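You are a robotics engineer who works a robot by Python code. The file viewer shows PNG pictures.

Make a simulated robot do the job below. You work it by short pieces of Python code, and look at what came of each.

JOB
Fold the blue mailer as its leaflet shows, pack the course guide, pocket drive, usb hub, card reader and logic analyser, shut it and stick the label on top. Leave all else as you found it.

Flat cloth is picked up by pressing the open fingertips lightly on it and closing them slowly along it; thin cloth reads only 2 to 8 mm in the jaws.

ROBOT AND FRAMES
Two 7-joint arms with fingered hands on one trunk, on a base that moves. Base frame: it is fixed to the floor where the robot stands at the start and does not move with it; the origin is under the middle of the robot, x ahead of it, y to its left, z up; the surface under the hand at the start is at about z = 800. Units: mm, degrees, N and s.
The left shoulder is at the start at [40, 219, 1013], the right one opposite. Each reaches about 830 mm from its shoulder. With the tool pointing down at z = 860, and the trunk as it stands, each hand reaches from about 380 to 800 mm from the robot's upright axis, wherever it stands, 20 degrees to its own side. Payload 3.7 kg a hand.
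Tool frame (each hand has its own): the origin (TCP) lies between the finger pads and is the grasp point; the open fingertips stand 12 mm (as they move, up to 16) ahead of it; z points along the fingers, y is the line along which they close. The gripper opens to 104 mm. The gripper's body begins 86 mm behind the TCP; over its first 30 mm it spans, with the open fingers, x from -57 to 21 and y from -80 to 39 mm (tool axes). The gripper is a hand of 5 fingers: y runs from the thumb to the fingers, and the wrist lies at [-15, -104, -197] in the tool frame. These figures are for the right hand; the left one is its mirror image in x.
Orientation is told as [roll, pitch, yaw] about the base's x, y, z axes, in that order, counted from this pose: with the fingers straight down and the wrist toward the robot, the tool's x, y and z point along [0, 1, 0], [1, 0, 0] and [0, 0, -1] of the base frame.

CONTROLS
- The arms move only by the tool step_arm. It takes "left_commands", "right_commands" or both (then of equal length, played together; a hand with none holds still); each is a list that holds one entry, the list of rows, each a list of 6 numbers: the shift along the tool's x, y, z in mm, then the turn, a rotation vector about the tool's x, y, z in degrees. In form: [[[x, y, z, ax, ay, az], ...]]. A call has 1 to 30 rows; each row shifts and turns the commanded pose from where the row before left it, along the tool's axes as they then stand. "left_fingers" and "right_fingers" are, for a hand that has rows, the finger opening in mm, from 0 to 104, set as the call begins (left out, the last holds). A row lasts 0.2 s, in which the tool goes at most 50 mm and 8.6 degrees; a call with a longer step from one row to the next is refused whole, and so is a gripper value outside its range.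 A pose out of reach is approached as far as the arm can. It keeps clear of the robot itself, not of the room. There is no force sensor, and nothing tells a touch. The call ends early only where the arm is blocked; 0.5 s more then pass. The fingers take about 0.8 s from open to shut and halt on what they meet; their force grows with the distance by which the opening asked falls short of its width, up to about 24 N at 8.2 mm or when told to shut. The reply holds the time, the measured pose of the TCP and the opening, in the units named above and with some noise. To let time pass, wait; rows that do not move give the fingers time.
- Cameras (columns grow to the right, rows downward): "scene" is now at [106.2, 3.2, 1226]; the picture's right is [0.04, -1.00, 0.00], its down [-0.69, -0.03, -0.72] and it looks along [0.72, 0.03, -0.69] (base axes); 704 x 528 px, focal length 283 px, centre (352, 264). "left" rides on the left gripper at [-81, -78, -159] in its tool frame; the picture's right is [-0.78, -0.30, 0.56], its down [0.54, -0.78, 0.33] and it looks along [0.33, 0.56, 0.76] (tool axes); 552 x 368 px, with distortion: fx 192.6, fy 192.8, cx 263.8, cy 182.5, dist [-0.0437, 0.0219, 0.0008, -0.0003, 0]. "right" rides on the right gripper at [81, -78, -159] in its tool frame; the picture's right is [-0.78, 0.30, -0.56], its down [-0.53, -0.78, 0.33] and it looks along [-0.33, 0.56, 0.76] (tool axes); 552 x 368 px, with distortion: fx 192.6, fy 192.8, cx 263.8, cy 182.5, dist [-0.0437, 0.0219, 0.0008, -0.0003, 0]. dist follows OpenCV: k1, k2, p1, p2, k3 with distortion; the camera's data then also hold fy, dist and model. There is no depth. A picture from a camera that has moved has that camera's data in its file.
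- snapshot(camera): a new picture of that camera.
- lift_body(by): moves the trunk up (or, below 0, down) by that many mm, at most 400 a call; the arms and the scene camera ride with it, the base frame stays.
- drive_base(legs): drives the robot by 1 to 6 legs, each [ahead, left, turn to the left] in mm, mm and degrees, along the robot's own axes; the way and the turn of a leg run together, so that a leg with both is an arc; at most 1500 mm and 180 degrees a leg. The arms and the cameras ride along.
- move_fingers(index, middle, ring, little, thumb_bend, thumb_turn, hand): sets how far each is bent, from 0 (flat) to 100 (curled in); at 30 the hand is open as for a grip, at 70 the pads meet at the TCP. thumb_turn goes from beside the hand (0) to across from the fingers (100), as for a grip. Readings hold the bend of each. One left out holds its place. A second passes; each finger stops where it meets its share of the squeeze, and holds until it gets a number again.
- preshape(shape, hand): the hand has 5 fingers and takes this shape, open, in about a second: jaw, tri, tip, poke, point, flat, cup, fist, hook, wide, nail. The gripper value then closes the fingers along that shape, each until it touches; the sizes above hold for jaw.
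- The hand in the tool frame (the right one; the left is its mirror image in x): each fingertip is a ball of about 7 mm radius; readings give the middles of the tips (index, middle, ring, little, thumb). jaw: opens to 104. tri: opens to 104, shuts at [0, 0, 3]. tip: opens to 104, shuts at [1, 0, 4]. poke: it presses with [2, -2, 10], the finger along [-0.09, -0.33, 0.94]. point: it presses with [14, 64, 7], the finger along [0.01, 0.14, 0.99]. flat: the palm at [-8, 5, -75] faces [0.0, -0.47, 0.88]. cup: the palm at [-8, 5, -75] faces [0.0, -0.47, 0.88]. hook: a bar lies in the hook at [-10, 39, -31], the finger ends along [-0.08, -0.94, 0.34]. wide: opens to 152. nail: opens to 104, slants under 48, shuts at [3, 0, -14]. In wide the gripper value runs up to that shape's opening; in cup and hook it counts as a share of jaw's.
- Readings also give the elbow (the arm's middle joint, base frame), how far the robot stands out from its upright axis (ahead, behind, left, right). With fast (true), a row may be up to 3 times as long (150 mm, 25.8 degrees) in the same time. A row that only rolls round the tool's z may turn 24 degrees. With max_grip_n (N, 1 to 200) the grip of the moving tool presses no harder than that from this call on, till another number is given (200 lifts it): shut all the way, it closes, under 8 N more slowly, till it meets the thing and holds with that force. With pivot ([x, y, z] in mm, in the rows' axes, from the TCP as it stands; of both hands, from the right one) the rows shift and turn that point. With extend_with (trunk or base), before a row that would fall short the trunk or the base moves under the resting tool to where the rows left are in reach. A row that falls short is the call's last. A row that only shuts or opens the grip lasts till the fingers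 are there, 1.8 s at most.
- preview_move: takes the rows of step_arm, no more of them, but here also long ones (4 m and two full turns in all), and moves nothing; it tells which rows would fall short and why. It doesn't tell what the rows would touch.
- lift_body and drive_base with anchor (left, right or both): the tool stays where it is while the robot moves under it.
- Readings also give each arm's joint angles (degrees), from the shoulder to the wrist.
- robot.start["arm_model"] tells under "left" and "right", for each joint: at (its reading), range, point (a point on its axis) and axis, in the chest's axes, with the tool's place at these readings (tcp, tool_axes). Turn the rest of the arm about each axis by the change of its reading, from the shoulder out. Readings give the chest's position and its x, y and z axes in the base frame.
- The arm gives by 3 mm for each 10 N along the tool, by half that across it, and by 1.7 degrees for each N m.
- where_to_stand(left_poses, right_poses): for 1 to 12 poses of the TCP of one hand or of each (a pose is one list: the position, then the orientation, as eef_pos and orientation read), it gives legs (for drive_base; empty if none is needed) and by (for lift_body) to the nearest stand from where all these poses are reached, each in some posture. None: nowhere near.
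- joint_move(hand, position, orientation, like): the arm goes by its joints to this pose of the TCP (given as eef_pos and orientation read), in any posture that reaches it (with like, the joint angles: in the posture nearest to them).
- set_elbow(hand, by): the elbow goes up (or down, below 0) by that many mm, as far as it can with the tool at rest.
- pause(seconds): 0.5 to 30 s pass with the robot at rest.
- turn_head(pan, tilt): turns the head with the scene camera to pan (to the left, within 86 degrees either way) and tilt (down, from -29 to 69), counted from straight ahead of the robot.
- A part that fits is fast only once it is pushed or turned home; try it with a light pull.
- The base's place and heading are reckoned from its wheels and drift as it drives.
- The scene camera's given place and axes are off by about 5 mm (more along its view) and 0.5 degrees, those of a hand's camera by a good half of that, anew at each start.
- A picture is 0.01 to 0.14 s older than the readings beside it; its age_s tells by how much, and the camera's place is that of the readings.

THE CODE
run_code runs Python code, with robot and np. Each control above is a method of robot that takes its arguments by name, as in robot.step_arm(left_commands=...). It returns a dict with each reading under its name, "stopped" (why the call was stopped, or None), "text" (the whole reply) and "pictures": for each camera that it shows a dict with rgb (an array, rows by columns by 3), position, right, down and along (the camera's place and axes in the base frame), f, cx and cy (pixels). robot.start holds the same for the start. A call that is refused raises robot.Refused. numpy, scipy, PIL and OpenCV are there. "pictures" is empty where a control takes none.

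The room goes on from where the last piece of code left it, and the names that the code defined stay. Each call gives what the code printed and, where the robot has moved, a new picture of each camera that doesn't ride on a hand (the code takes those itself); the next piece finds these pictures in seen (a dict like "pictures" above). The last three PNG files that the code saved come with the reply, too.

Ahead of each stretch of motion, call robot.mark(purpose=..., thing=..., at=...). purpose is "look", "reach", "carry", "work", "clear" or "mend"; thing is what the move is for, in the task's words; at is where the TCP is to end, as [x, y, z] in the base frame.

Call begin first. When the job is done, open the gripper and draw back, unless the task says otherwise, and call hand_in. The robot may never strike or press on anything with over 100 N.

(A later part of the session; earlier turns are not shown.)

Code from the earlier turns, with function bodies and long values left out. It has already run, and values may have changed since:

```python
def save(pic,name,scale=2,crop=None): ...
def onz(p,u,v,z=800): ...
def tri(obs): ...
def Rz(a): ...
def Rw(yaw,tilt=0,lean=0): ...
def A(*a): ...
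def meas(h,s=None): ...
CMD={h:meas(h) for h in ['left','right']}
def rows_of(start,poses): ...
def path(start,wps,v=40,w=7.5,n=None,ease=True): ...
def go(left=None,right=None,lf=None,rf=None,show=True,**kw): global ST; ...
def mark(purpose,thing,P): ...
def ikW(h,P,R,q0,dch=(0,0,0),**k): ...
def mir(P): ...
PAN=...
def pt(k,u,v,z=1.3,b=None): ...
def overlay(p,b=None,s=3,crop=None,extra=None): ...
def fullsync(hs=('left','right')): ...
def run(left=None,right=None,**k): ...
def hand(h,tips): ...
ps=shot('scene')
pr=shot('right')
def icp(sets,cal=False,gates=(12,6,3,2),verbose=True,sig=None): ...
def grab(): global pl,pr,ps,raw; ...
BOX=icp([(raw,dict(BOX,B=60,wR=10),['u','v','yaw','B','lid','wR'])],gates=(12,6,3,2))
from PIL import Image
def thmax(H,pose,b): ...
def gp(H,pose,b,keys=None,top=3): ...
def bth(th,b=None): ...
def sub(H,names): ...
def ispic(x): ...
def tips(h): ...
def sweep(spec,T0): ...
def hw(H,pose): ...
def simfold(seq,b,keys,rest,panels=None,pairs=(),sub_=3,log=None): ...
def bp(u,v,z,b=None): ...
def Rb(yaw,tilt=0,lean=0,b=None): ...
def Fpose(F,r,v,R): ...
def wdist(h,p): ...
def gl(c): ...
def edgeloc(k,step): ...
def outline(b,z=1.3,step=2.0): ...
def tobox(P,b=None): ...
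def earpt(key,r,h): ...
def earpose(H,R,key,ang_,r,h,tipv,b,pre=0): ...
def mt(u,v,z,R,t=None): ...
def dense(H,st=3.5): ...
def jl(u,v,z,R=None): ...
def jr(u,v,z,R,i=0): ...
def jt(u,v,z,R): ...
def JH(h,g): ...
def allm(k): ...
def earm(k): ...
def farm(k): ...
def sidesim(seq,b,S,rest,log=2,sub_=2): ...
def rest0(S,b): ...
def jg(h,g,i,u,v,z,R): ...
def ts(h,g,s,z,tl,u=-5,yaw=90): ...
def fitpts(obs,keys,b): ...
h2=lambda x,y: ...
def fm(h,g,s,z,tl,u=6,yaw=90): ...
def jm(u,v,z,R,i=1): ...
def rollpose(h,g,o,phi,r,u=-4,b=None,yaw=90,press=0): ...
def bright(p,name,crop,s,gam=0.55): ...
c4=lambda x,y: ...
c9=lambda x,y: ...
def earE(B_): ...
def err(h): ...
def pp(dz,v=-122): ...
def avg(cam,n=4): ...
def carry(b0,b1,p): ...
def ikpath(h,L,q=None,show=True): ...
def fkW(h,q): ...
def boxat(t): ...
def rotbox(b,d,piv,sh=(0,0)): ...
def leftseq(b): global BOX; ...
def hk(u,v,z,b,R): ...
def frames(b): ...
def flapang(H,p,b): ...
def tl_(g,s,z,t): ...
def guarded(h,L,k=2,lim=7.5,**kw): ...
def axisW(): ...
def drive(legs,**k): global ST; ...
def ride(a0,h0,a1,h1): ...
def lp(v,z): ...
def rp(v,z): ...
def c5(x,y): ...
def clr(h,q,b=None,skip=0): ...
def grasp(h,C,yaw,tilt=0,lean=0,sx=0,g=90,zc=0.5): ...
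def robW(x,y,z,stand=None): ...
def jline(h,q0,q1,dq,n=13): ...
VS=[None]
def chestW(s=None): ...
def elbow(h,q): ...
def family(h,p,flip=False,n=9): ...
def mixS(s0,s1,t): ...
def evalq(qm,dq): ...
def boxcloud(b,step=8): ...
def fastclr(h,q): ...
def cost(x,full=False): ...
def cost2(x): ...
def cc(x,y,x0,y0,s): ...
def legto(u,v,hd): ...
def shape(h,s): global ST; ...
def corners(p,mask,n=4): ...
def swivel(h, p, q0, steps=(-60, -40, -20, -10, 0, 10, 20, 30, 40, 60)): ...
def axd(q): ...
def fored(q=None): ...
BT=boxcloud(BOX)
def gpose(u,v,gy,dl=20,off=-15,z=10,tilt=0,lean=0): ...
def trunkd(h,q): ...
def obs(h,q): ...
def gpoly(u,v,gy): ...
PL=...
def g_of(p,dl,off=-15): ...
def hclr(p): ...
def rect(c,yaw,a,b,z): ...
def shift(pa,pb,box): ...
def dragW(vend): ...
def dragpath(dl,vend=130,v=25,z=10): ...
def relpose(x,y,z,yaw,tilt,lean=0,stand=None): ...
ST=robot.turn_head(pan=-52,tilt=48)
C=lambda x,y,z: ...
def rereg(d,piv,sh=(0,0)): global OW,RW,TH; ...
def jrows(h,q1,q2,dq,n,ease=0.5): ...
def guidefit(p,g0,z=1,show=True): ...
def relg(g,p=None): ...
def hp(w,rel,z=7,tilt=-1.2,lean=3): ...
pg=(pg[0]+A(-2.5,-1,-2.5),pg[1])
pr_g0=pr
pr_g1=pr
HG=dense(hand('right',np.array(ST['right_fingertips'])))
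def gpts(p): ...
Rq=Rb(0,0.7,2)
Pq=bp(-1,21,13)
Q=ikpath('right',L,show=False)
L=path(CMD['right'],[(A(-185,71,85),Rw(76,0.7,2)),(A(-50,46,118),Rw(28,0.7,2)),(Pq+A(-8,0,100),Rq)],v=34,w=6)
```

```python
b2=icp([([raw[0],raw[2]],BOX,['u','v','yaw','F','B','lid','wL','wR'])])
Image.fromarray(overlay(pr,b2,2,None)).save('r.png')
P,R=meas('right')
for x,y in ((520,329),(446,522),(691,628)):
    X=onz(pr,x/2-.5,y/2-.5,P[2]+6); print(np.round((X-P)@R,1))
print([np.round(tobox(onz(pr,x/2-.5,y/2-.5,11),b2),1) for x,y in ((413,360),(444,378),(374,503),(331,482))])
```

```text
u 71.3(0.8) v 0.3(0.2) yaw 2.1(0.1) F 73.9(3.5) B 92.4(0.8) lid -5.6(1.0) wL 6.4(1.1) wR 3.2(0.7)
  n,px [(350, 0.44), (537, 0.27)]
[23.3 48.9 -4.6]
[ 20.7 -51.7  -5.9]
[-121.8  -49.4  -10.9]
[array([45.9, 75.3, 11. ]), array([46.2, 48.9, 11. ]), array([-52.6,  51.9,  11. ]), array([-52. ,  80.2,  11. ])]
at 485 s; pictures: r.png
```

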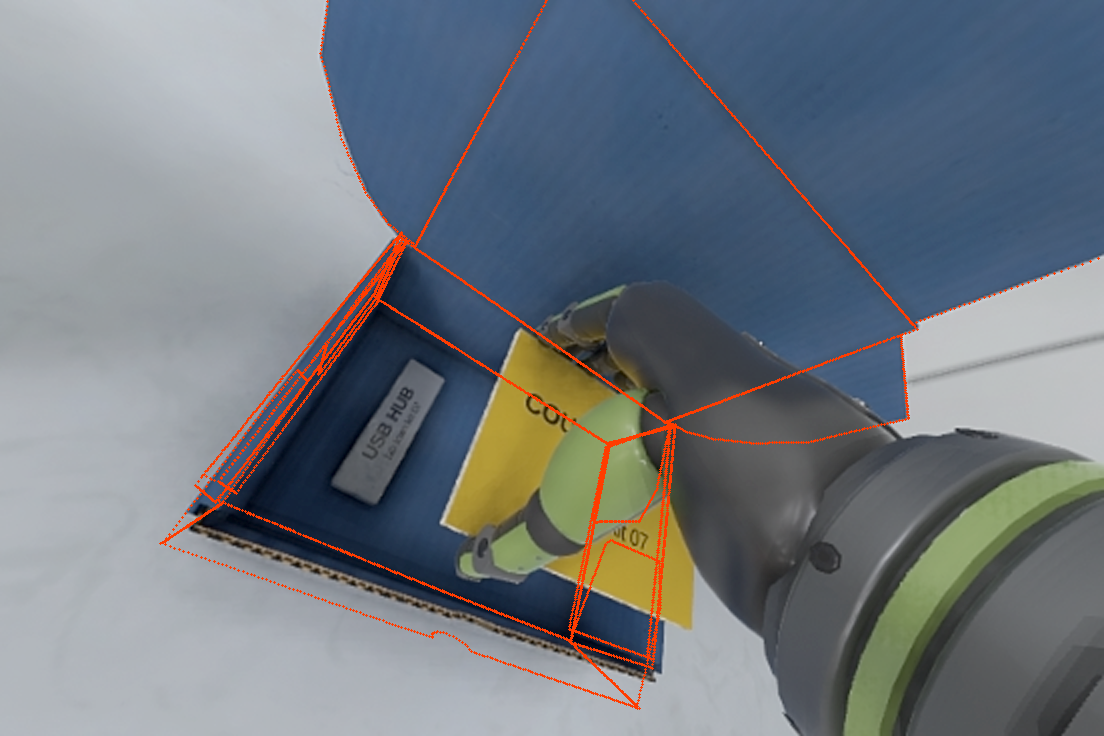

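```python
b2=icp([([raw[0],raw[2]],BOX,['u','v','yaw','wL','wR','lid'])])
for z in (76,79): print([np.round(tobox(onz(pr,x/2-.5,y/2-.5,z),b2),1) for x,y in ((196,526),(420,603),(654,679),(661,640),(661,668),(192,510),(672,430),(400,240))])
print(PAN['F'][3] if 'F' in PAN else '')
print([np.round(tobox(onz(pr,x/2-.5,y/2-.5,11),b2),1) for x,y in ((413,360),(444,378),(374,503),(331,482))])
for dz in (2,4,6): print([np.round((onz(pr,x/2-.5,y/2-.5,P[2]+dz)-P)@R,1) for x,y in ((520,329),(446,522),(691,628))])
```

```text
u 66.5(0.4) v 0.5(0.1) yaw 2.0(0.1) wL 6.4(0.8) wR 3.0(0.7) lid -2.2(0.2)
  n,px [(353, 0.42), (521, 0.33)]
[array([-90.2, 116.1,  76. ]), array([-87.7,  22.6,  76. ]), array([ -82.8, -129.1,   76. ]), array([ -62.6, -132.1,   76. ]), array([ -76.4, -134.1,   76. ]), array([-86.1, 120.6,  76. ]), array([  82. , -123.7,   76. ]), array([ 82.6, 123.4,  76. ])]
[array([-90.2, 115.7,  79. ]), array([-87.7,  23.7,  79. ]), array([ -82.9, -125.7,   79. ]), array([ -63. , -128.6,   79. ]), array([ -76.6, -130.6,   79. ]), array([-86.1, 120.1,  79. ]), array([  79.4, -120.4,   79. ]), array([ 79.9, 122.9,  79. ])]
[(-82, -122.5), (-82, 122.5), (-159, 122.5), (np.float64(-159.0), np.float64(10.5)), (np.float64(-153.75), np.float64(9.093266739736606)), (np.float64(-149.9067332602634), np.float64(5.250000000000001)), (np.float64(-148.5), np.float64(6.429395695523604e-16)), (np.float64(-149.9067332602634), np.float64(-5.249999999999997)), (np.float64(-153.75), np.float64(-9.093266739736604)), (np.float64(-159.0), np.float64(-10.5)), (-159, -122.5)]
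[array([50.5, 75.1, 11. ]), array([50.9, 48.7, 11. ]), array([-47.9,  51.5,  11. ]), array([-47.3,  79.8,  11. ])]
[array([21.9, 52.3, -0.6]), array([ 19.2, -51. ,  -2. ]), array([-127. ,  -48.7,   -7. ])]
[array([22.6, 50.6, -2.6]), array([ 20. , -51.4,  -3.9]), array([-124.4,  -49. ,   -8.9])]
[array([23.3, 48.9, -4.6]), array([ 20.7, -51.7,  -5.9]), array([-121.8,  -49.4,  -10.9])]
at 485 s; pictures: none, as the robot has not moved
```

```python
BOX=dict(b2); BT=boxcloud(BOX)
Rq=Rb(0,0.7,4); Pq=bp(-3,21,15.5)
L=path(CMD['right'],[(Pq+A(0,0,70),Rb(0,0.7,2.5)),(Pq+A(0,0,16),Rq),(Pq,Rq,8)],v=22)
Q=ikpath('right',L,show=False)
print([(gp(HG,p,BOX,top=1)[0][:2],round(BT.query(gpts(p))[0].min())) for p in L], np.round(Q[-1]))
run(right=L)
grab(); save(pr,'r.png',2)
```

```text
[((14.6, 'lid'), 28), ((10.9, 'lid'), 14), ((9.8, 'B'), 13), ((9.4, 'B'), 14), ((9.2, 'B'), 13), ((5.8, 'base'), 13), ((4.0, 'base'), 12)] [  31.  109. -112.  113.  -34.  -36.  166.]
left P [-477.   729.5  318.5] err [ 0.2 -0.9 -0.5] rot err [ 0.   0.  -0.2] gap 38.9 tri elbow [-860.  654.  441.] q [108.2, 86.6, -88.2, 129.8, 96.5, -68.3, 11.8]
    tips(tool) [[-8.2, 26.3, 4.4], [9.2, 25.7, 4.5], [25.4, -7.6, -54.3], [35.9, -8.2, -62.2], [-0.1, -26.7, 3.0]]
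    index [-449.5  730.3  314. ] middle [-455.7  746.5  314. ] thumb [-502.2  720.7  315.5]
right P [62.9 21.8 16.1] err [0.1 0.5 0.6] rot err [-0.2 -0.3  0.1] gap 100.4 wide elbow [-91. -81. 493.] q [44.8, 112.3, -120.2, 114.1, -30.3, -32.5, 156.4]
    tips(tool) [[6.3, 54.3, 3.0], [-11.0, 56.5, 3.6], [-28.1, 55.6, 0.4], [-42.0, 49.5, -15.3], [0.1, -60.9, 1.8]]
    index [116.9  30.2  14.5] middle [119.8  13.1  12.8] thumb [ 2.  19.9 13.2]
t 486.3 stopped None chest [-480.3  267.   425.8]
at 486 s; pictures: scene, r.png
```

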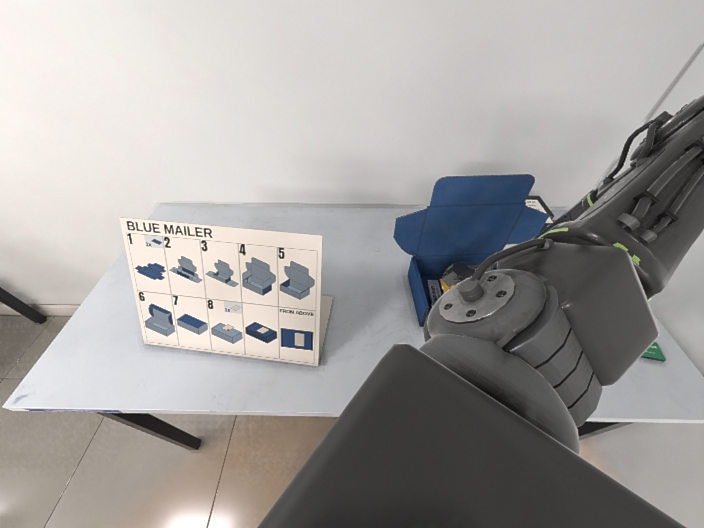

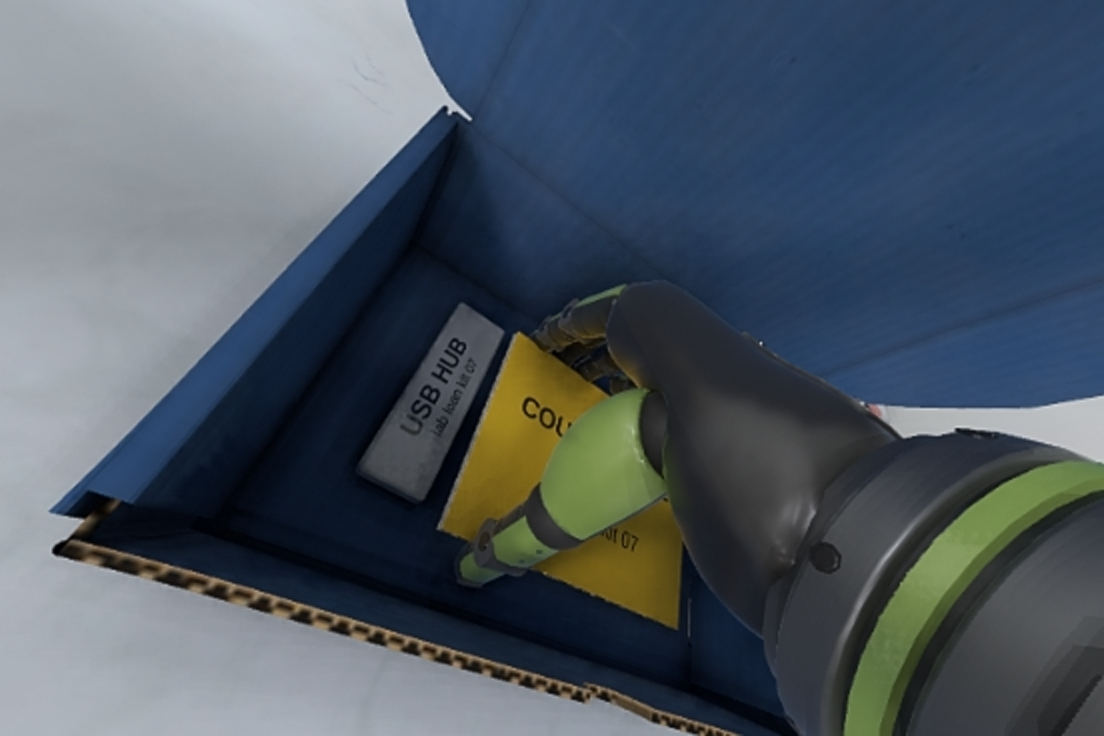

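```python
mark('clear','course guide',Pq+A(-20,-15,120))
go(right=[(Pq,Rq)],rf=111,show=False)
L=path(CMD['right'],[(Pq+A(0,0,22),Rq,16)],ease=False)
go(right=L,show=False,max_grip_n=200)
L=path(CMD['right'],[(Pq+A(0,-2,75),Rq),(Pq+A(-16,-25,122),Rb(0,0,2))],v=34)
run(right=L,rf=92)
grab(); save(pr,'r.png',2)
def simdrive(S,anchor='right',n=12,z=426):
    a0,h0=axisW(); q={h:np.array(ST[h+'_joint angles']) for h in ('left','right')}
    for s in np.linspace(0,1,n+1)[1:]:
        VS[0]=(a0[0]+(S[0]-a0[0])*s,a0[1]+(S[1]-a0[1])*s,h0+(S[2]-h0)*s,z); e=0
        for h in q:
            if anchor in (h,'both'): q[h],e=ikW(h,*CMD[h],q[h])
        print(round(s,2),np.round(q['right']),round(e),clr('right',q['right']),clr('left',q['left']),np.round(fkW('left',q['left'])[0]))
    VS[0]=None
    return q
qq=simdrive((-421,70,-5))
```

```text
left P [-477.6  728.9  318.3] err [-0.4 -1.5 -0.7] rot err [ 0.   0.  -0.2] gap 38.9 tri elbow [-860.  654.  441.] q [108.2, 86.5, -88.2, 129.8, 96.5, -68.3, 11.8]
    tips(tool) [[-8.2, 26.3, 4.4], [9.2, 25.7, 4.5], [25.4, -7.6, -54.3], [35.9, -8.2, -62.2], [-0.1, -26.7, 3.0]]
    index [-450.1  729.7  313.8] middle [-456.3  745.9  313.8] thumb [-502.8  720.1  315.3]
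right P [ 46.2  -4.1 136.8] err [-0.6 -0.4 -0.7] rot err [ 0.  -0.4 -0.1] gap 93.7 wide elbow [-176.  -78.  599.] q [35.3, 136.4, -105.5, 126.6, -22.9, -18.8, 147.6]
    tips(tool) [[6.6, 53.7, 4.2], [-11.3, 53.5, 4.3], [-26.9, 54.4, 1.3], [-43.3, 53.2, -16.3], [0.2, -52.3, 4.5]]
    index [ 99.6   4.5 133.2] middle [100.  -13.4 132.5] thumb [ -6.1  -5.5 131.9]
t 490.0 stopped None chest [-480.8  268.5  424.9]
0.08 [ 26. 132. -94. 129. -17. -23. 146.] 0 (36.3, 'lid', 'ring') (343.2, 'table', 'index') [-435.  717.  320.]
0.17 [ 15. 128. -79. 132.  -8. -27. 142.] 0 (36.3, 'lid', 'ring') (326.8, 'table', 'index') [-391.  695.  320.]
0.25 [  4. 126. -62. 134.   2. -32. 137.] 0 (36.3, 'lid', 'ring') (315.9, 'table', 'index') [-348.  670.  320.]
0.33 [ -7. 123. -44. 135.  12. -36. 130.] 0 (36.3, 'lid', 'ring') (279, 'leaflet', 'index') [-305.  642.  320.]
0.42 [-19. 121. -25. 134.  21. -41. 123.] 0 (36.3, 'lid', 'ring') (240, 'leaflet', 'index') [-264.  611.  320.]
0.5 [-33. 121.  -4. 133.  28. -45. 118.] 0 (36.3, 'lid', 'ring') (201, 'leaflet', 'ring') [-224.  576.  320.]
0.58 [-46. 127.  12. 131.  32. -48. 118.] 0 (36.3, 'lid', 'ring') (162, 'leaflet', 'ring') [-185.  539.  320.]
0.67 [-54. 136.  21. 128.  35. -48. 120.] 0 (36.5, 'lid', 'ring') (125, 'leaflet', 'ring') [-149.  499.  320.]
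0.75 [-59. 144.  29. 125.  39. -49. 120.] 0 (36.3, 'lid', 'ring') (90, 'leaflet', 'ring') [-114.  456.  320.]
0.83 [-63. 144.  38. 122.  42. -48. 112.] 18 (39.2, 'lid', 'ring') (62, 'leaflet', 'ring') [-82. 411. 320.]
0.92 [-63. 144.  41. 122.  43. -43. 108.] 49 (47.9, 'lid', 'ring') (46, 'leaflet', 'ring') [-52. 364. 320.]
1.0 [-63. 144.  44. 123.  43. -38. 106.] 82 (60.6, 'lid', 'ring') (66, 'leaflet', 'ring') [-25. 315. 320.]
at 490 s; pictures: scene, r.png
```

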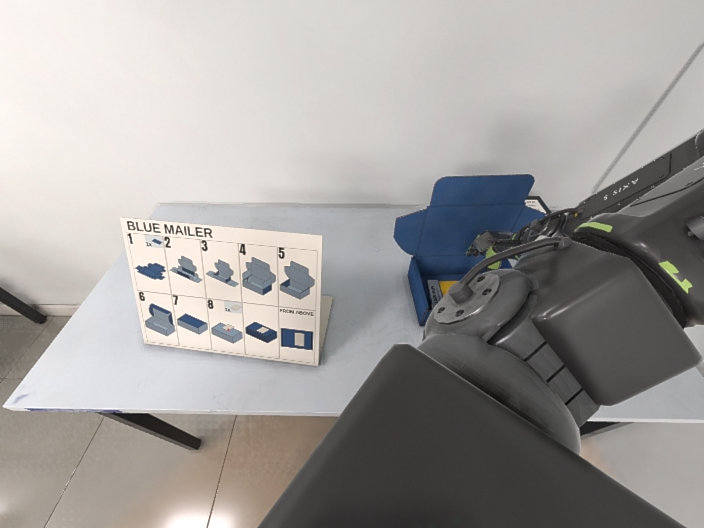

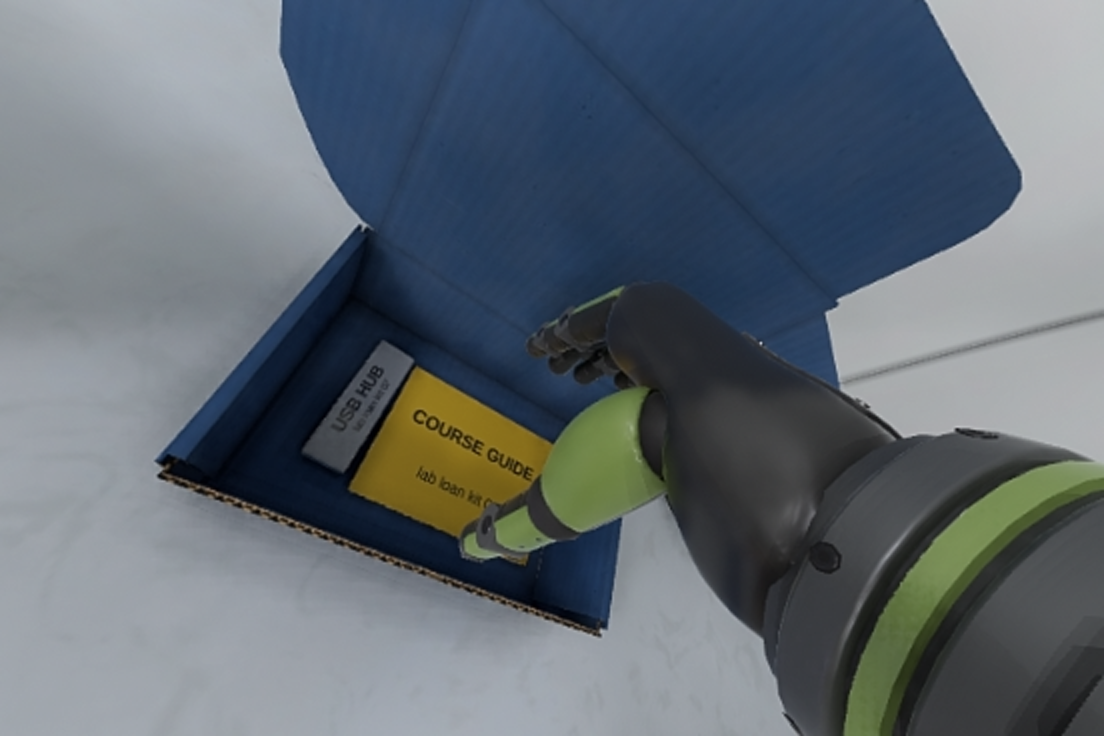

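```python
def simleg(leg,n=12,z=426):
    a0,h0=axisW(); q={h:np.array(ST[h+'_joint angles']) for h in ('left','right')}; p=A(a0[0],a0[1],0); mn=1e9
    for i in range(n):
        p=p+Rz(h0+leg[2]*(i+.5)/n)@A(leg[0],leg[1],0)/n; VS[0]=(p[0],p[1],h0+leg[2]*(i+1)/n,z)
        c1,c2=clr('right',q['right']),clr('left',q['left']); mn=min(mn,c1[0],c2[0])
        print(np.round(VS[0][:3]),np.round(fkW('right',q['right'])[0]),c1,c2)
    return q,mn
leg=legto(-430,115,19); print(leg)
q,mn=simleg(leg)
DC=A(163.5,-294.5,0)
Pd,Rd=grasp('right',DC,-36,0,0,0,92)
p_s=fkW('right',q['right'])
L=path(p_s,[(Pd+A(-25,-15,55),Rd),(Pd,Rd)],v=40)
Q=ikpath('right',L,q['right']); print([clr('right',x) for x in Q])
VS[0]=None
```

```text
[-50.4, -158.5, -34.0]
[-474.  259.   50.] [ 41. -34. 138.] (43.5, 'lid', 'index') (349.3, 'table', 'index')
[-467.  247.   47.] [ 33. -71. 138.] (50.1, 'F', 'thumb') (336.5, 'table', 'index')
[-460.  235.   44.] [  24. -107.  138.] (48.8, 'iR', 'index') (326.2, 'table', 'index')
[-454.  222.   42.] [  12. -143.  138.] (52.2, 'oR', 'index') (318.6, 'table', 'index')
[-449.  210.   39.] [  -1. -179.  138.] (73.3, 'oR', 'index') (304, 'leaflet', 'index')
[-444.  197.   36.] [ -16. -214.  138.] (100.5, 'oR', 'thumb') (279, 'leaflet', 'index')
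[-440.  183.   33.] [ -33. -247.  138.] (128.9, 'table', 'index') (255, 'leaflet', 'index')
[-437.  170.   30.] [ -52. -280.  138.] (128.9, 'table', 'index') (231, 'leaflet', 'index')
[-434.  156.   27.] [ -72. -313.  138.] (128.9, 'table', 'index') (208, 'leaflet', 'index')
[-432.  143.   25.] [ -93. -344.  138.] (128.9, 'table', 'index') (186, 'leaflet', 'ring')
[-431.  129.   22.] [-116. -374.  138.] (102, 'wallR', 'little') (164, 'leaflet', 'ring')
[-430.  115.   19.] [-141. -402.  138.] (72, 'wallR', 'little') (143, 'leaflet', 'ring')
   [-117. -396.  138.] [ 29. 133. -99. 127. -18. -21. 148.] 0.0 dq 6
   [ -71. -383.  136.] [ 18. 129. -86. 125.  -8. -24. 147.] 0.2 dq 13
   [ -30. -371.  131.] [  8. 126. -73. 122.   2. -26. 145.] 0.1 dq 13
   [   8. -360.  124.] [ -2. 123. -60. 119.  12. -27. 141.] 0.1 dq 12
   [  42. -349.  115.] [-12. 122. -49. 114.  20. -28. 137.] 0.1 dq 12
   [  73. -338.  104.] [-22. 120. -37. 110.  27. -29. 133.] 0.1 dq 11
   [  99. -328.   91.] [-32. 119. -27. 105.  33. -30. 130.] 0.1 dq 11
   [ 123. -318.   77.] [-42. 119. -16. 100.  37. -31. 127.] 0.0 dq 10
   [ 143. -308.   61.] [-52. 120.  -7.  95.  40. -31. 127.] 0.0 dq 10
   [ 158. -299.   29.] [-63. 124.  -3.  89.  38. -27. 135.] 4.8 dq 11
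   [ 164. -295.   10.] [-63. 128.  -7.  87.  43. -24. 135.] 37.0 dq 5
[(78, 'wallR', 'little'), (91, 'wallR', 'little'), (102, 'wallR', 'little'), (114, 'wallR', 'little'), (105.1, 'table', 'index'), (94.2, 'table', 'index'), (70.9, 'wR', 'cam'), (40.4, 'wR', 'cam'), (12.6, 'wR', 'cam'), (-5.8, 'wR', 'cam'), (0.0, 'wR', 'cam')]
at 490 s; pictures: none, as the robot has not moved
```

```python
VS[0]=(-430,115,19,426)
q0=np.array(ST['right_joint angles'])
Pd,Rd=grasp('right',DC,-36,1,7,-10,92)
for q3 in (-110,-90,-70):
    qd,e=ikW('right',Pd,Rd,np.array([-q3*.8-10,60,q3,85,30,-55,90.])); qh,_=ikW('right',Pd+A(-12,-14,48),Rd,qd)
    print(np.round(qd),np.round(elbow('right',qd)),clr('right',qd,skip=3),obs('right',qd)[2:],np.round(qh),obs('right',qh)[2:])
    for dq in ([0]*7,[0,0,0,10,0,0,0]):
        LJ=jrows('right',q0,qh,dq,14)
        Q=np.array(ikpath('right',LJ,q0,show=False)); rr=np.array(rows_of(fkW('right',q0),LJ))
        print('   ',np.round(Q[-1]),np.round(np.linalg.norm(rr[:,:3],axis=1).max()),np.round(np.linalg.norm(rr[:,3:],axis=1).max(),1),min(clr('right',x) for x in Q),np.round(np.array([p[0] for p in LJ[1::3]])).tolist())
RC=A(-76,-398,0)
Pr_,Rr_=grasp('right',RC,-13,0,0,0,60)
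for q3 in (-110,-90,-70):
    qd,e=ikW('right',Pr_,Rr_,np.array([-q3*.8-10,90,q3,110,0,-45,120.])); print(np.round(qd),round(e),np.round(elbow('right',qd)),clr('right',qd,skip=14))
VS[0]=None
```

```text
[  69.   81. -110.   87.   33.  -38.  107.] [-158. -351.  396.] (0.2, 'table', 'thumb') (14, 'cam') [  75.   89. -108.   94.   39.  -41.   97.] (37, 'cam')
    [ 25.  89. -58.  94.  39. -42.  96.] 30.0 1.3 (35.0, 'wR', 'cam') [[-116.0, -408.0, 123.0], [-56.0, -410.0, 90.0], [23.0, -392.0, 60.0], [98.0, -353.0, 51.0], [146.0, -317.0, 58.0]]
    [ 25.  89. -58.  94.  39. -42.  95.] 28.0 1.9 (35.0, 'wR', 'cam') [[-118.0, -376.0, 119.0], [-66.0, -333.0, 85.0], [8.0, -308.0, 58.0], [88.0, -308.0, 49.0], [146.0, -317.0, 58.0]]
[ 52.  81. -91.  87.  33. -39. 103.] [-166. -354.  385.] (0.2, 'table', 'thumb') (14, 'cam') [ 55.  89. -89.  94.  39. -42.  96.] (37, 'cam')
    [ 17.  89. -49.  94.  39. -42.  95.] 29.0 1.4 (35.0, 'wR', 'cam') [[-112.0, -409.0, 127.0], [-43.0, -414.0, 104.0], [38.0, -398.0, 80.0], [106.0, -357.0, 64.0], [146.0, -317.0, 58.0]]
    [ 17.  89. -49.  94.  39. -42.  95.] 28.0 1.6 (35.0, 'wR', 'cam') [[-114.0, -378.0, 123.0], [-55.0, -337.0, 96.0], [20.0, -315.0, 73.0], [96.0, -312.0, 60.0], [146.0, -317.0, 58.0]]
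[ 34.  81. -70.  87.  33. -41.  99.] [-174. -357.  374.] (0.1, 'table', 'thumb') (14, 'cam') [ 36.  89. -69.  94.  39. -42.  96.] (37, 'cam')
    [  8.  88. -41.  94.  39. -42.  95.] 30.0 2.0 (35.0, 'wR', 'cam') [[-106.0, -410.0, 132.0], [-28.0, -414.0, 116.0], [56.0, -395.0, 96.0], [117.0, -355.0, 74.0], [146.0, -317.0, 58.0]]
    [  8.  88. -41.  94.  39. -42.  95.] 29.0 2.1 (35.0, 'wR', 'cam') [[-110.0, -379.0, 127.0], [-44.0, -338.0, 106.0], [34.0, -313.0, 85.0], [105.0, -310.0, 69.0], [146.0, -317.0, 58.0]]
[  74.  117. -131.  105.  -11.  -13.  110.] 0 [-345. -394.  451.] (101, 'wallR', 'fore0')
[  65.  114. -127.  105.  -28.  -14.  131.] 0 [-324. -394.  464.] (101, 'wallR', 'fore0')
[  52.  111. -120.  105.  -42.  -18.  150.] 0 [-295. -391.  478.] (104, 'wallR', 'fore0')
at 490 s; pictures: none, as the robot has not moved
```

```python
mark('reach','pocket drive',Pd)
drive([leg]); fullsync()
ST=robot.turn_head(pan=-38,tilt=45)
grab(); b2=icp([([raw[0],raw[2]],BOX,['u','v','yaw'])])
ex=np.vstack([rect(DC,-38,75,102,10),rect(RC,-13,43,68,8),PL.data,np.array([A(-227,v,-2) for v in range(-480,700,10)])])
Image.fromarray(overlay(ps,BOX,2,None,ex)).save('s.png'); Image.fromarray(overlay(pr,BOX,2,None,ex)).save('r.png')
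```

```text
axis [-424.5  107.8] heading 17.45 stopped None
u 67.0(0.4) v -8.0(0.4) yaw 2.6(0.2)
  n,px [(522, 0.42)]
at 494 s; pictures: scene, s.png, r.png
```

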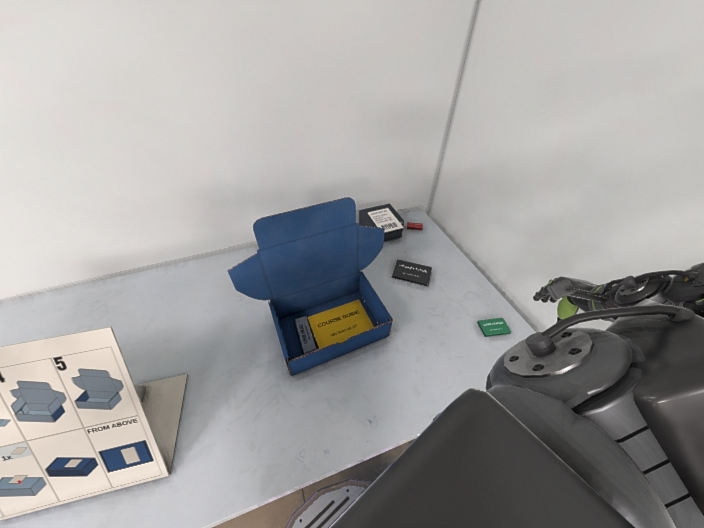

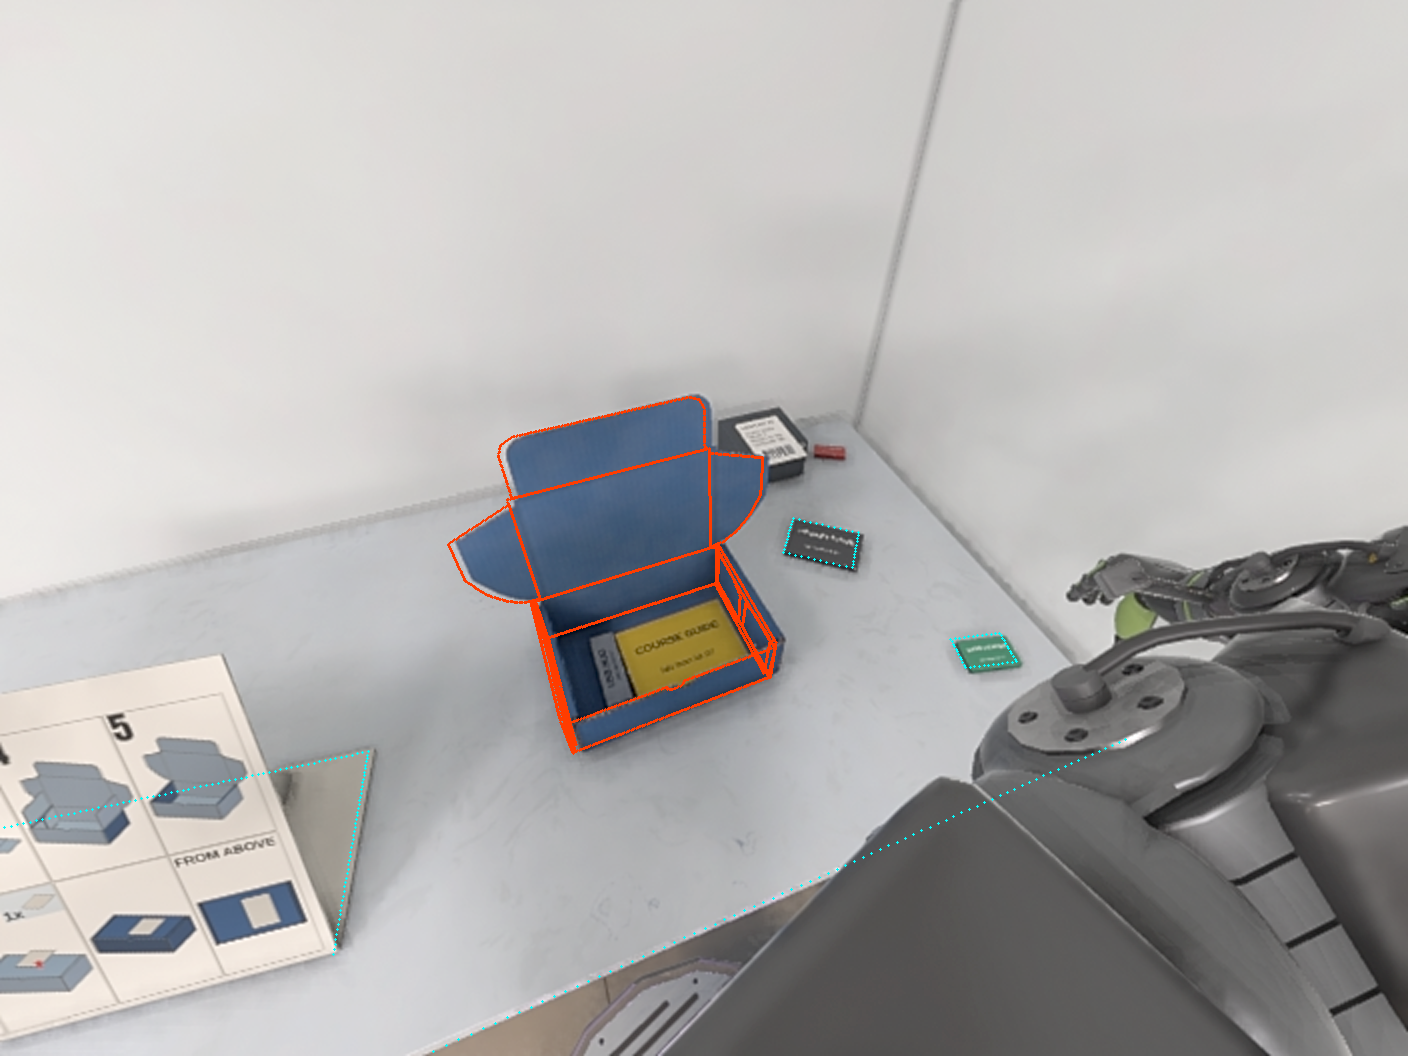

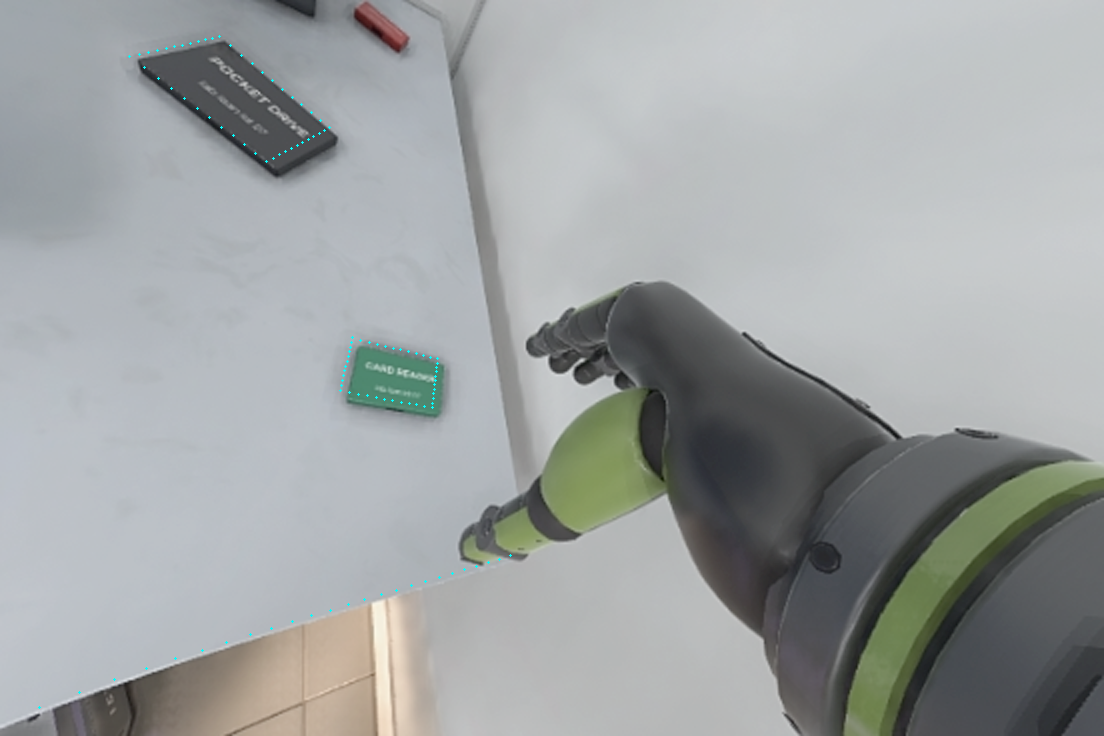

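```python
rereg(-0.3,axisW()[0],(-0.5,-5)); grab()
b2=icp([([raw[0]],BOX,['u','v','yaw'])]); BOX=dict(b2); BT=boxcloud(BOX)
bright(pr,'r.png',(55,0,215,100),7,0.8)
bright(pr,'r2.png',(165,162,235,218),12,0.9)
bright(ps,'s.png',(345,195,445,295),10,0.8)
```

```text
u 68.0(0.4) v -0.4(0.4) yaw 2.9(0.2)
  n,px [(524, 0.4)]
at 494 s; pictures: r.png, r2.png, s.png
```

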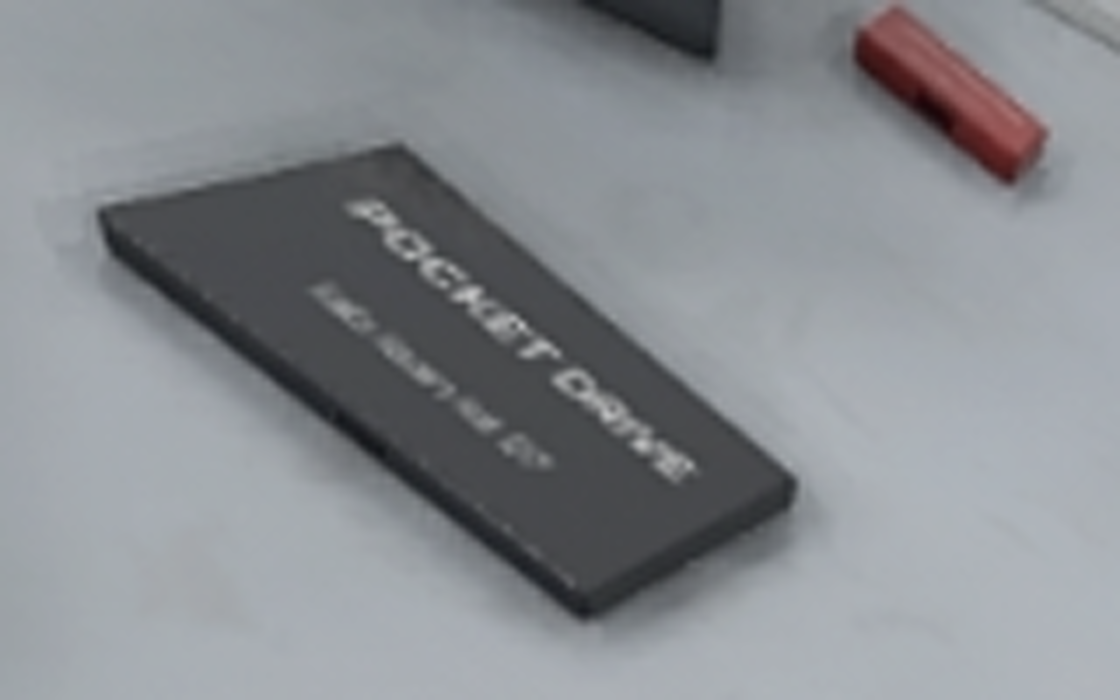

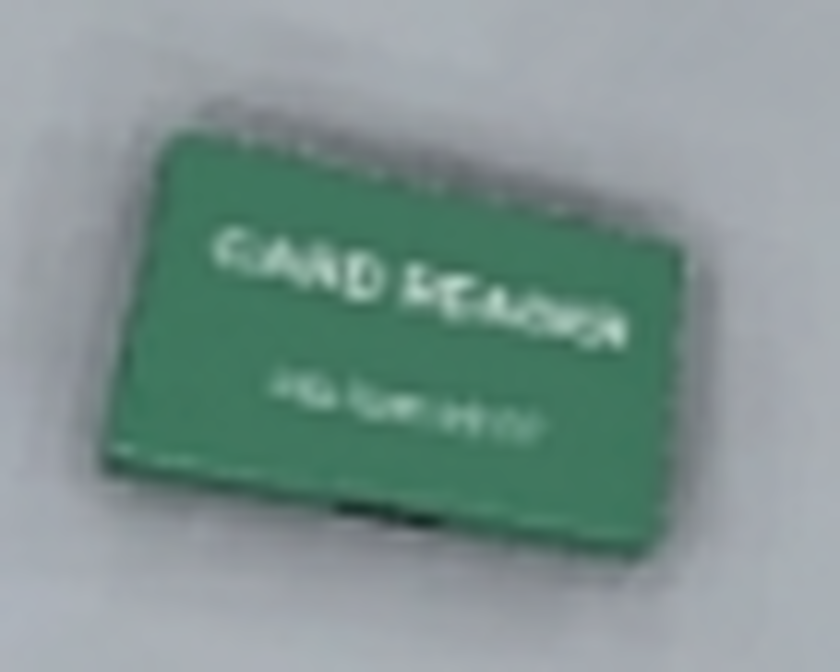

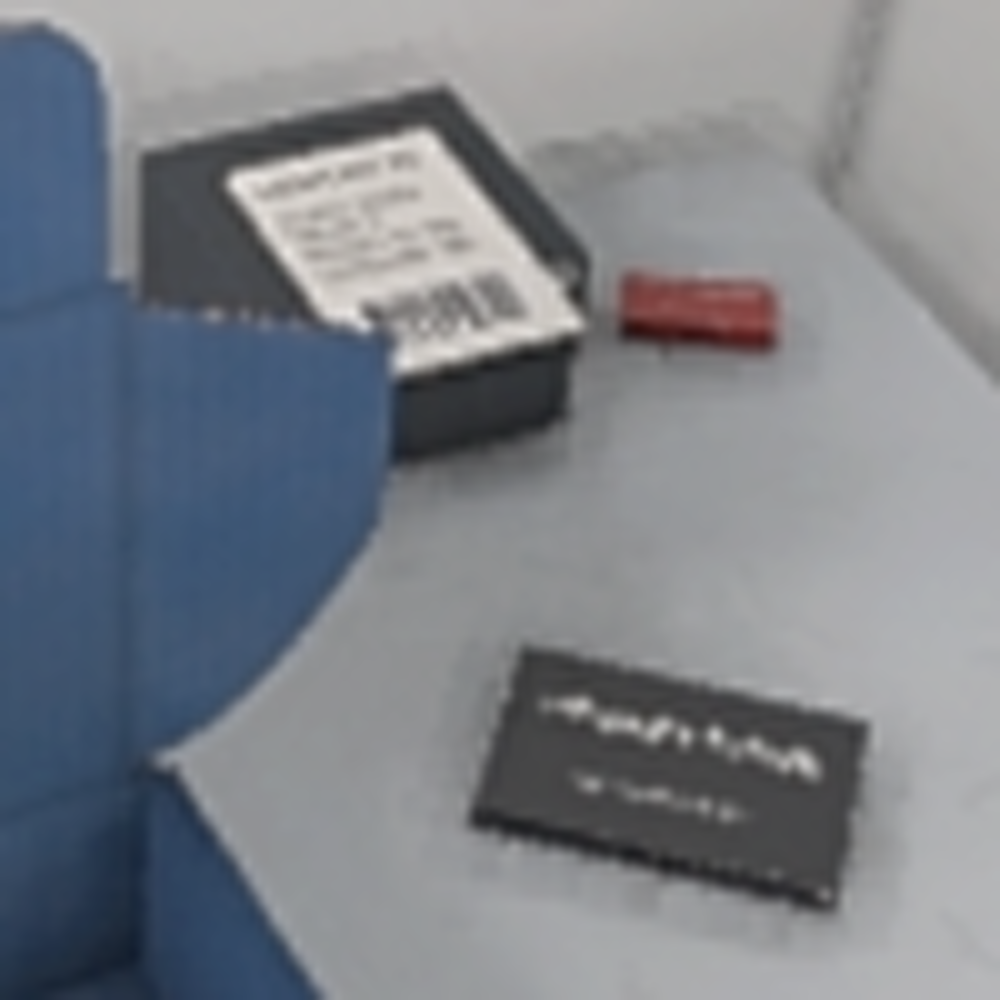

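```python
Sx=lambda x,y:(ps,*cc(x,y,345,195,10)); Rr=lambda x,y:(pr,*cc(x,y,55,0,7))
D4=[tri([Sx(*a),Rr(*b)]) for a,b in zip([(525,645),(868,722),(838,897),(472,818)],[(402,143),(797,483),(585,595),(97,208)])]
print([ (np.round(x[0],1),np.round(x[1],2)) for x in D4])
for z in (5,7,9):
    X=np.array([onz(*Rr(*b),z) for b in [(402,143),(797,483),(585,595),(97,208)]]); print(z,np.round(X.mean(0),1),[round(np.linalg.norm(X[i]-X[i-1]),1) for i in range(4)],np.degrees(np.arctan2(*(X[0]+X[1]-X[2]-X[3])[1::-1])),np.degrees(np.arctan2(*(X[0]+X[3]-X[2]-X[1])[1::-1]))-90)
print('drive bottom corner',onz(*Rr(587,620),-1), 'top at', [np.round(onz(*Rr(585,595),z),1) for z in (6,8,10)])
R2=lambda x,y:(pr,*cc(x,y,165,162,12))
for z in (5,7,9):
    X=np.array([onz(*R2(*b),z) for b in [(172,125),(690,240),(662,540),(102,450)]]); print(z,np.round(X.mean(0),1),[round(np.linalg.norm(X[i]-X[i-1]),1) for i in range(4)],np.degrees(np.arctan2(*(X[0]+X[1]-X[2]-X[3])[1::-1])),np.degrees(np.arctan2(*(X[0]+X[3]-X[2]-X[1])[1::-1]))-90)
print('reader bottom',onz(*R2(100,476),-1),[np.round(onz(*R2(102,450),z),1) for z in (5,7,9)])
A4=[tri([Sx(*a),Rr(*b)]) for a,b in zip([(625,272),(775,285),(778,325),(622,312)],[(895,5),(1047,130),(1020,150),(855,30)])]
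print([ (np.round(x[0],1),np.round(x[1],2)) for x in A4])
print(onz(*Rr(1013,185),-1),onz(*Rr(857,62),-1),onz(*Sx(775,350),-2),onz(*Sx(622,337),-2))
print('disp',onz(*Rr(715,60),-1),onz(*Sx(565,420),-2))
```

```text
[(array([ 227. , -272.1,    8.2]), array([0.02, 0.02])), (array([ 161.5, -357.5,    5.4]), array([0.7, 0.7])), (array([ 102. , -311. ,    7.4]), array([0.07, 0.07])), (array([ 168.9, -225.8,    7. ]), array([1.57, 1.57]))]
5 [ 167.6 -291.3    5. ] [np.float64(74.1), np.float64(110.9), np.float64(73.2), np.float64(110.1)] -38.899241678714944 -39.26765782301113
7 [ 165.2 -291.5    7. ] [np.float64(73.6), np.float64(110.1), np.float64(72.7), np.float64(109.3)] -38.89924167871494 -39.267657823011135
9 [ 162.8 -291.6    9. ] [np.float64(73.1), np.float64(109.3), np.float64(72.2), np.float64(108.6)] -38.89924167871496 -39.26765782301113
drive bottom corner [ 102.61 -311.55   -1.  ] top at [array([ 103.3, -311. ,    6. ]), array([ 101.3, -311. ,    8. ]), array([  99.4, -311. ,   10. ])]
5 [ -77.2 -397.2    5. ] [np.float64(44.1), np.float64(70.0), np.float64(44.4), np.float64(70.6)] -12.527470004194795 -11.685407338799052
7 [ -77.9 -396.6    7. ] [np.float64(43.8), np.float64(69.5), np.float64(44.1), np.float64(70.1)] -12.527470004194797 -11.685407338799052
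9 [ -78.6 -396.     9. ] [np.float64(43.5), np.float64(69.1), np.float64(43.8), np.float64(69.6)] -12.5274700041948 -11.685407338799038
reader bottom [ -93.11 -358.49   -1.  ] [array([ -91.6, -357.9,    5. ]), array([ -92.2, -357.5,    7. ]), array([ -92.8, -357.2,    9. ])]
[(array([ 387.5, -392.2,    8.8]), array([1.07, 1.07])), (array([ 363. , -440.4,    8. ]), array([0.86, 0.86])), (array([ 340.6, -428.6,    9.8]), array([0.43, 0.43])), (array([ 367. , -379.9,    7.7]), array([1.95, 1.95]))]
[ 338.57 -428.69   -1.  ] [ 363.56 -380.44   -1.  ] [ 341.35 -430.39   -2.  ] [ 366.92 -382.27   -2.  ]
disp [ 330.38 -339.76   -1.  ] [ 332.28 -341.57   -2.  ]
at 494 s; pictures: none, as the robot has not moved
```

```python
def tri_t(h,g):
    y=g/2+7.5; T=np.array([[8.5,y,4],[-9,y,3.7],[-25.4,-7,-56],[-36,-8,-62],[0,-y,2.8]])
    if h=='left': T[:,0]*=-1
    return T
def tgrasp(h,C,cyaw,dyaw,tilt,lean,sx,g,z=7.0):
    R=Rw(cyaw+dyaw,tilt,lean); T=tri_t(h,g)@R.T; mid=(T[4]+(T[0]+T[1])/2)/2
    P=A(C[0],C[1],0)+Rw(cyaw)@A(sx,0,0)-A(mid[0],mid[1],0); P[2]=z-T[[0,1,4],2].min()
    return P,R
DC=A(165,-291.5,0); DY=-39
HTr=dense(hand('right',tri_t('right',90)))
for dy in (0,4,7):
  for lean in (3,5,7):
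    print(dy,lean,[(sx,gp(HTr,tgrasp('right',DC,DY,dy,0,lean,sx,73),BOX,top=1)[0][0]) for sx in (-10,-15,-20)])
print(np.round([pt('wR',u,-183,BOX) for u in (230,260,300)]) if 0 else PAN['wR'][3])
```

```text
0 3 [(-10, 1.2), (-15, 5.3), (-20, 9.7)]
0 5 [(-10, 6.6), (-15, 11.0), (-20, 15.6)]
0 7 [(-10, 12.4), (-15, 17.0), (-20, 21.7)]
4 3 [(-10, 8.5), (-15, 13.2), (-20, 17.6)]
4 5 [(-10, 14.1), (-15, 18.7), (-20, 23.2)]
4 7 [(-10, 19.8), (-15, 24.4), (-20, 29.0)]
7 3 [(-10, 14.0), (-15, 18.6), (-20, 23.3)]
7 5 [(-10, 19.3), (-15, 24.0), (-20, 28.8)]
7 7 [(-10, 24.8), (-15, 29.6), (-20, 34.5)]
[(162, -114), (166, -133), (178, -150), (200, -168), (232, -183), (289, -183), (313, -114)]
at 494 s; pictures: none, as the robot has not moved
```

```python
Pd,Rd=tgrasp('right',DC,DY,4,0,4,-10,73)
q0=np.array(ST['right_joint angles'])
qd,e=ikW('right',Pd,Rd,np.array([70,80,-110,87,33,-38,107.])); ph=(Pd+A(-8,-10,40),Rd); qh,_=ikW('right',*ph,qd)
LJ=jrows('right',q0,qh,[0,0,0,5,0,0,0],11); LJ[-1]=ph
Q=np.array(ikpath('right',LJ,show=False)); rr=np.array(rows_of(CMD['right'],LJ)); print(np.round(Q[-1]),np.linalg.norm(rr[:,:3],axis=1).max(),[clr('right',x) for x in Q])
print(np.round(ikW('right',Pd,Rd,Q[-1])[0]))
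mark('reach','pocket drive',Pd)
shape('right','tri')
run(right=LJ,rf=92)
grab(); Image.fromarray(overlay(pr,BOX,2,None,rect(DC,DY,73,110,7))).save('r.png')
Image.fromarray(overlay(ps,BOX,4,(300,170,520,330))).save('s.png')
```

```text
[ 29.  83. -57.  92.  40. -49.  88.] 39.05287891979212 [(66, 'wallR', 'little'), (73, 'wallR', 'little'), (81, 'wallR', 'little'), (67.4, 'table', 'thumb'), (51.9, 'table', 'thumb'), (39.7, 'table', 'thumb'), (32.2, 'table', 'thumb'), (29.9, 'table', 'thumb'), (32.0, 'table', 'thumb'), (36.9, 'table', 'thumb'), (21.0, 'wR', 'cam')]
[ 29.  77. -58.  87.  35. -47.  90.]
left P [-159.7  488.4  319.6] err [-0.4 -0.1  0.8] rot err [-0.1  0.1 -0.1] gap 38.9 tri elbow [-517.  640.  437.] q [108.2, 86.6, -88.2, 129.8, 96.5, -68.3, 11.8]
    tips(tool) [[-8.2, 26.3, 4.4], [9.2, 25.7, 4.5], [25.4, -7.6, -54.3], [35.9, -8.2, -62.2], [-0.1, -26.7, 3.0]]
    index [-136.6  473.3  315.1] middle [-132.5  490.2  315.1] thumb [-185.4  495.6  316.6]
right P [ 151.5 -309.4   50.8] err [ 0.8 -0.1 -0.5] rot err [0.3 0.2 0. ] gap 93.5 tri elbow [-188. -373.  390.] q [32.6, 83.8, -61.3, 92.9, 40.2, -48.1, 88.9]
    tips(tool) [[8.9, 50.9, 4.4], [-9.2, 53.7, 3.6], [-25.8, -7.2, -55.7], [-36.6, -7.1, -61.7], [-0.6, -54.0, 3.8]]
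    index [ 198.4 -331.    46.8] middle [ 190.3 -347.5   46.3] thumb [ 107.  -278.7   47.2]
t 497.8 stopped None chest [-425.9  110.   425. ]
at 498 s; pictures: scene, r.png, s.png
```

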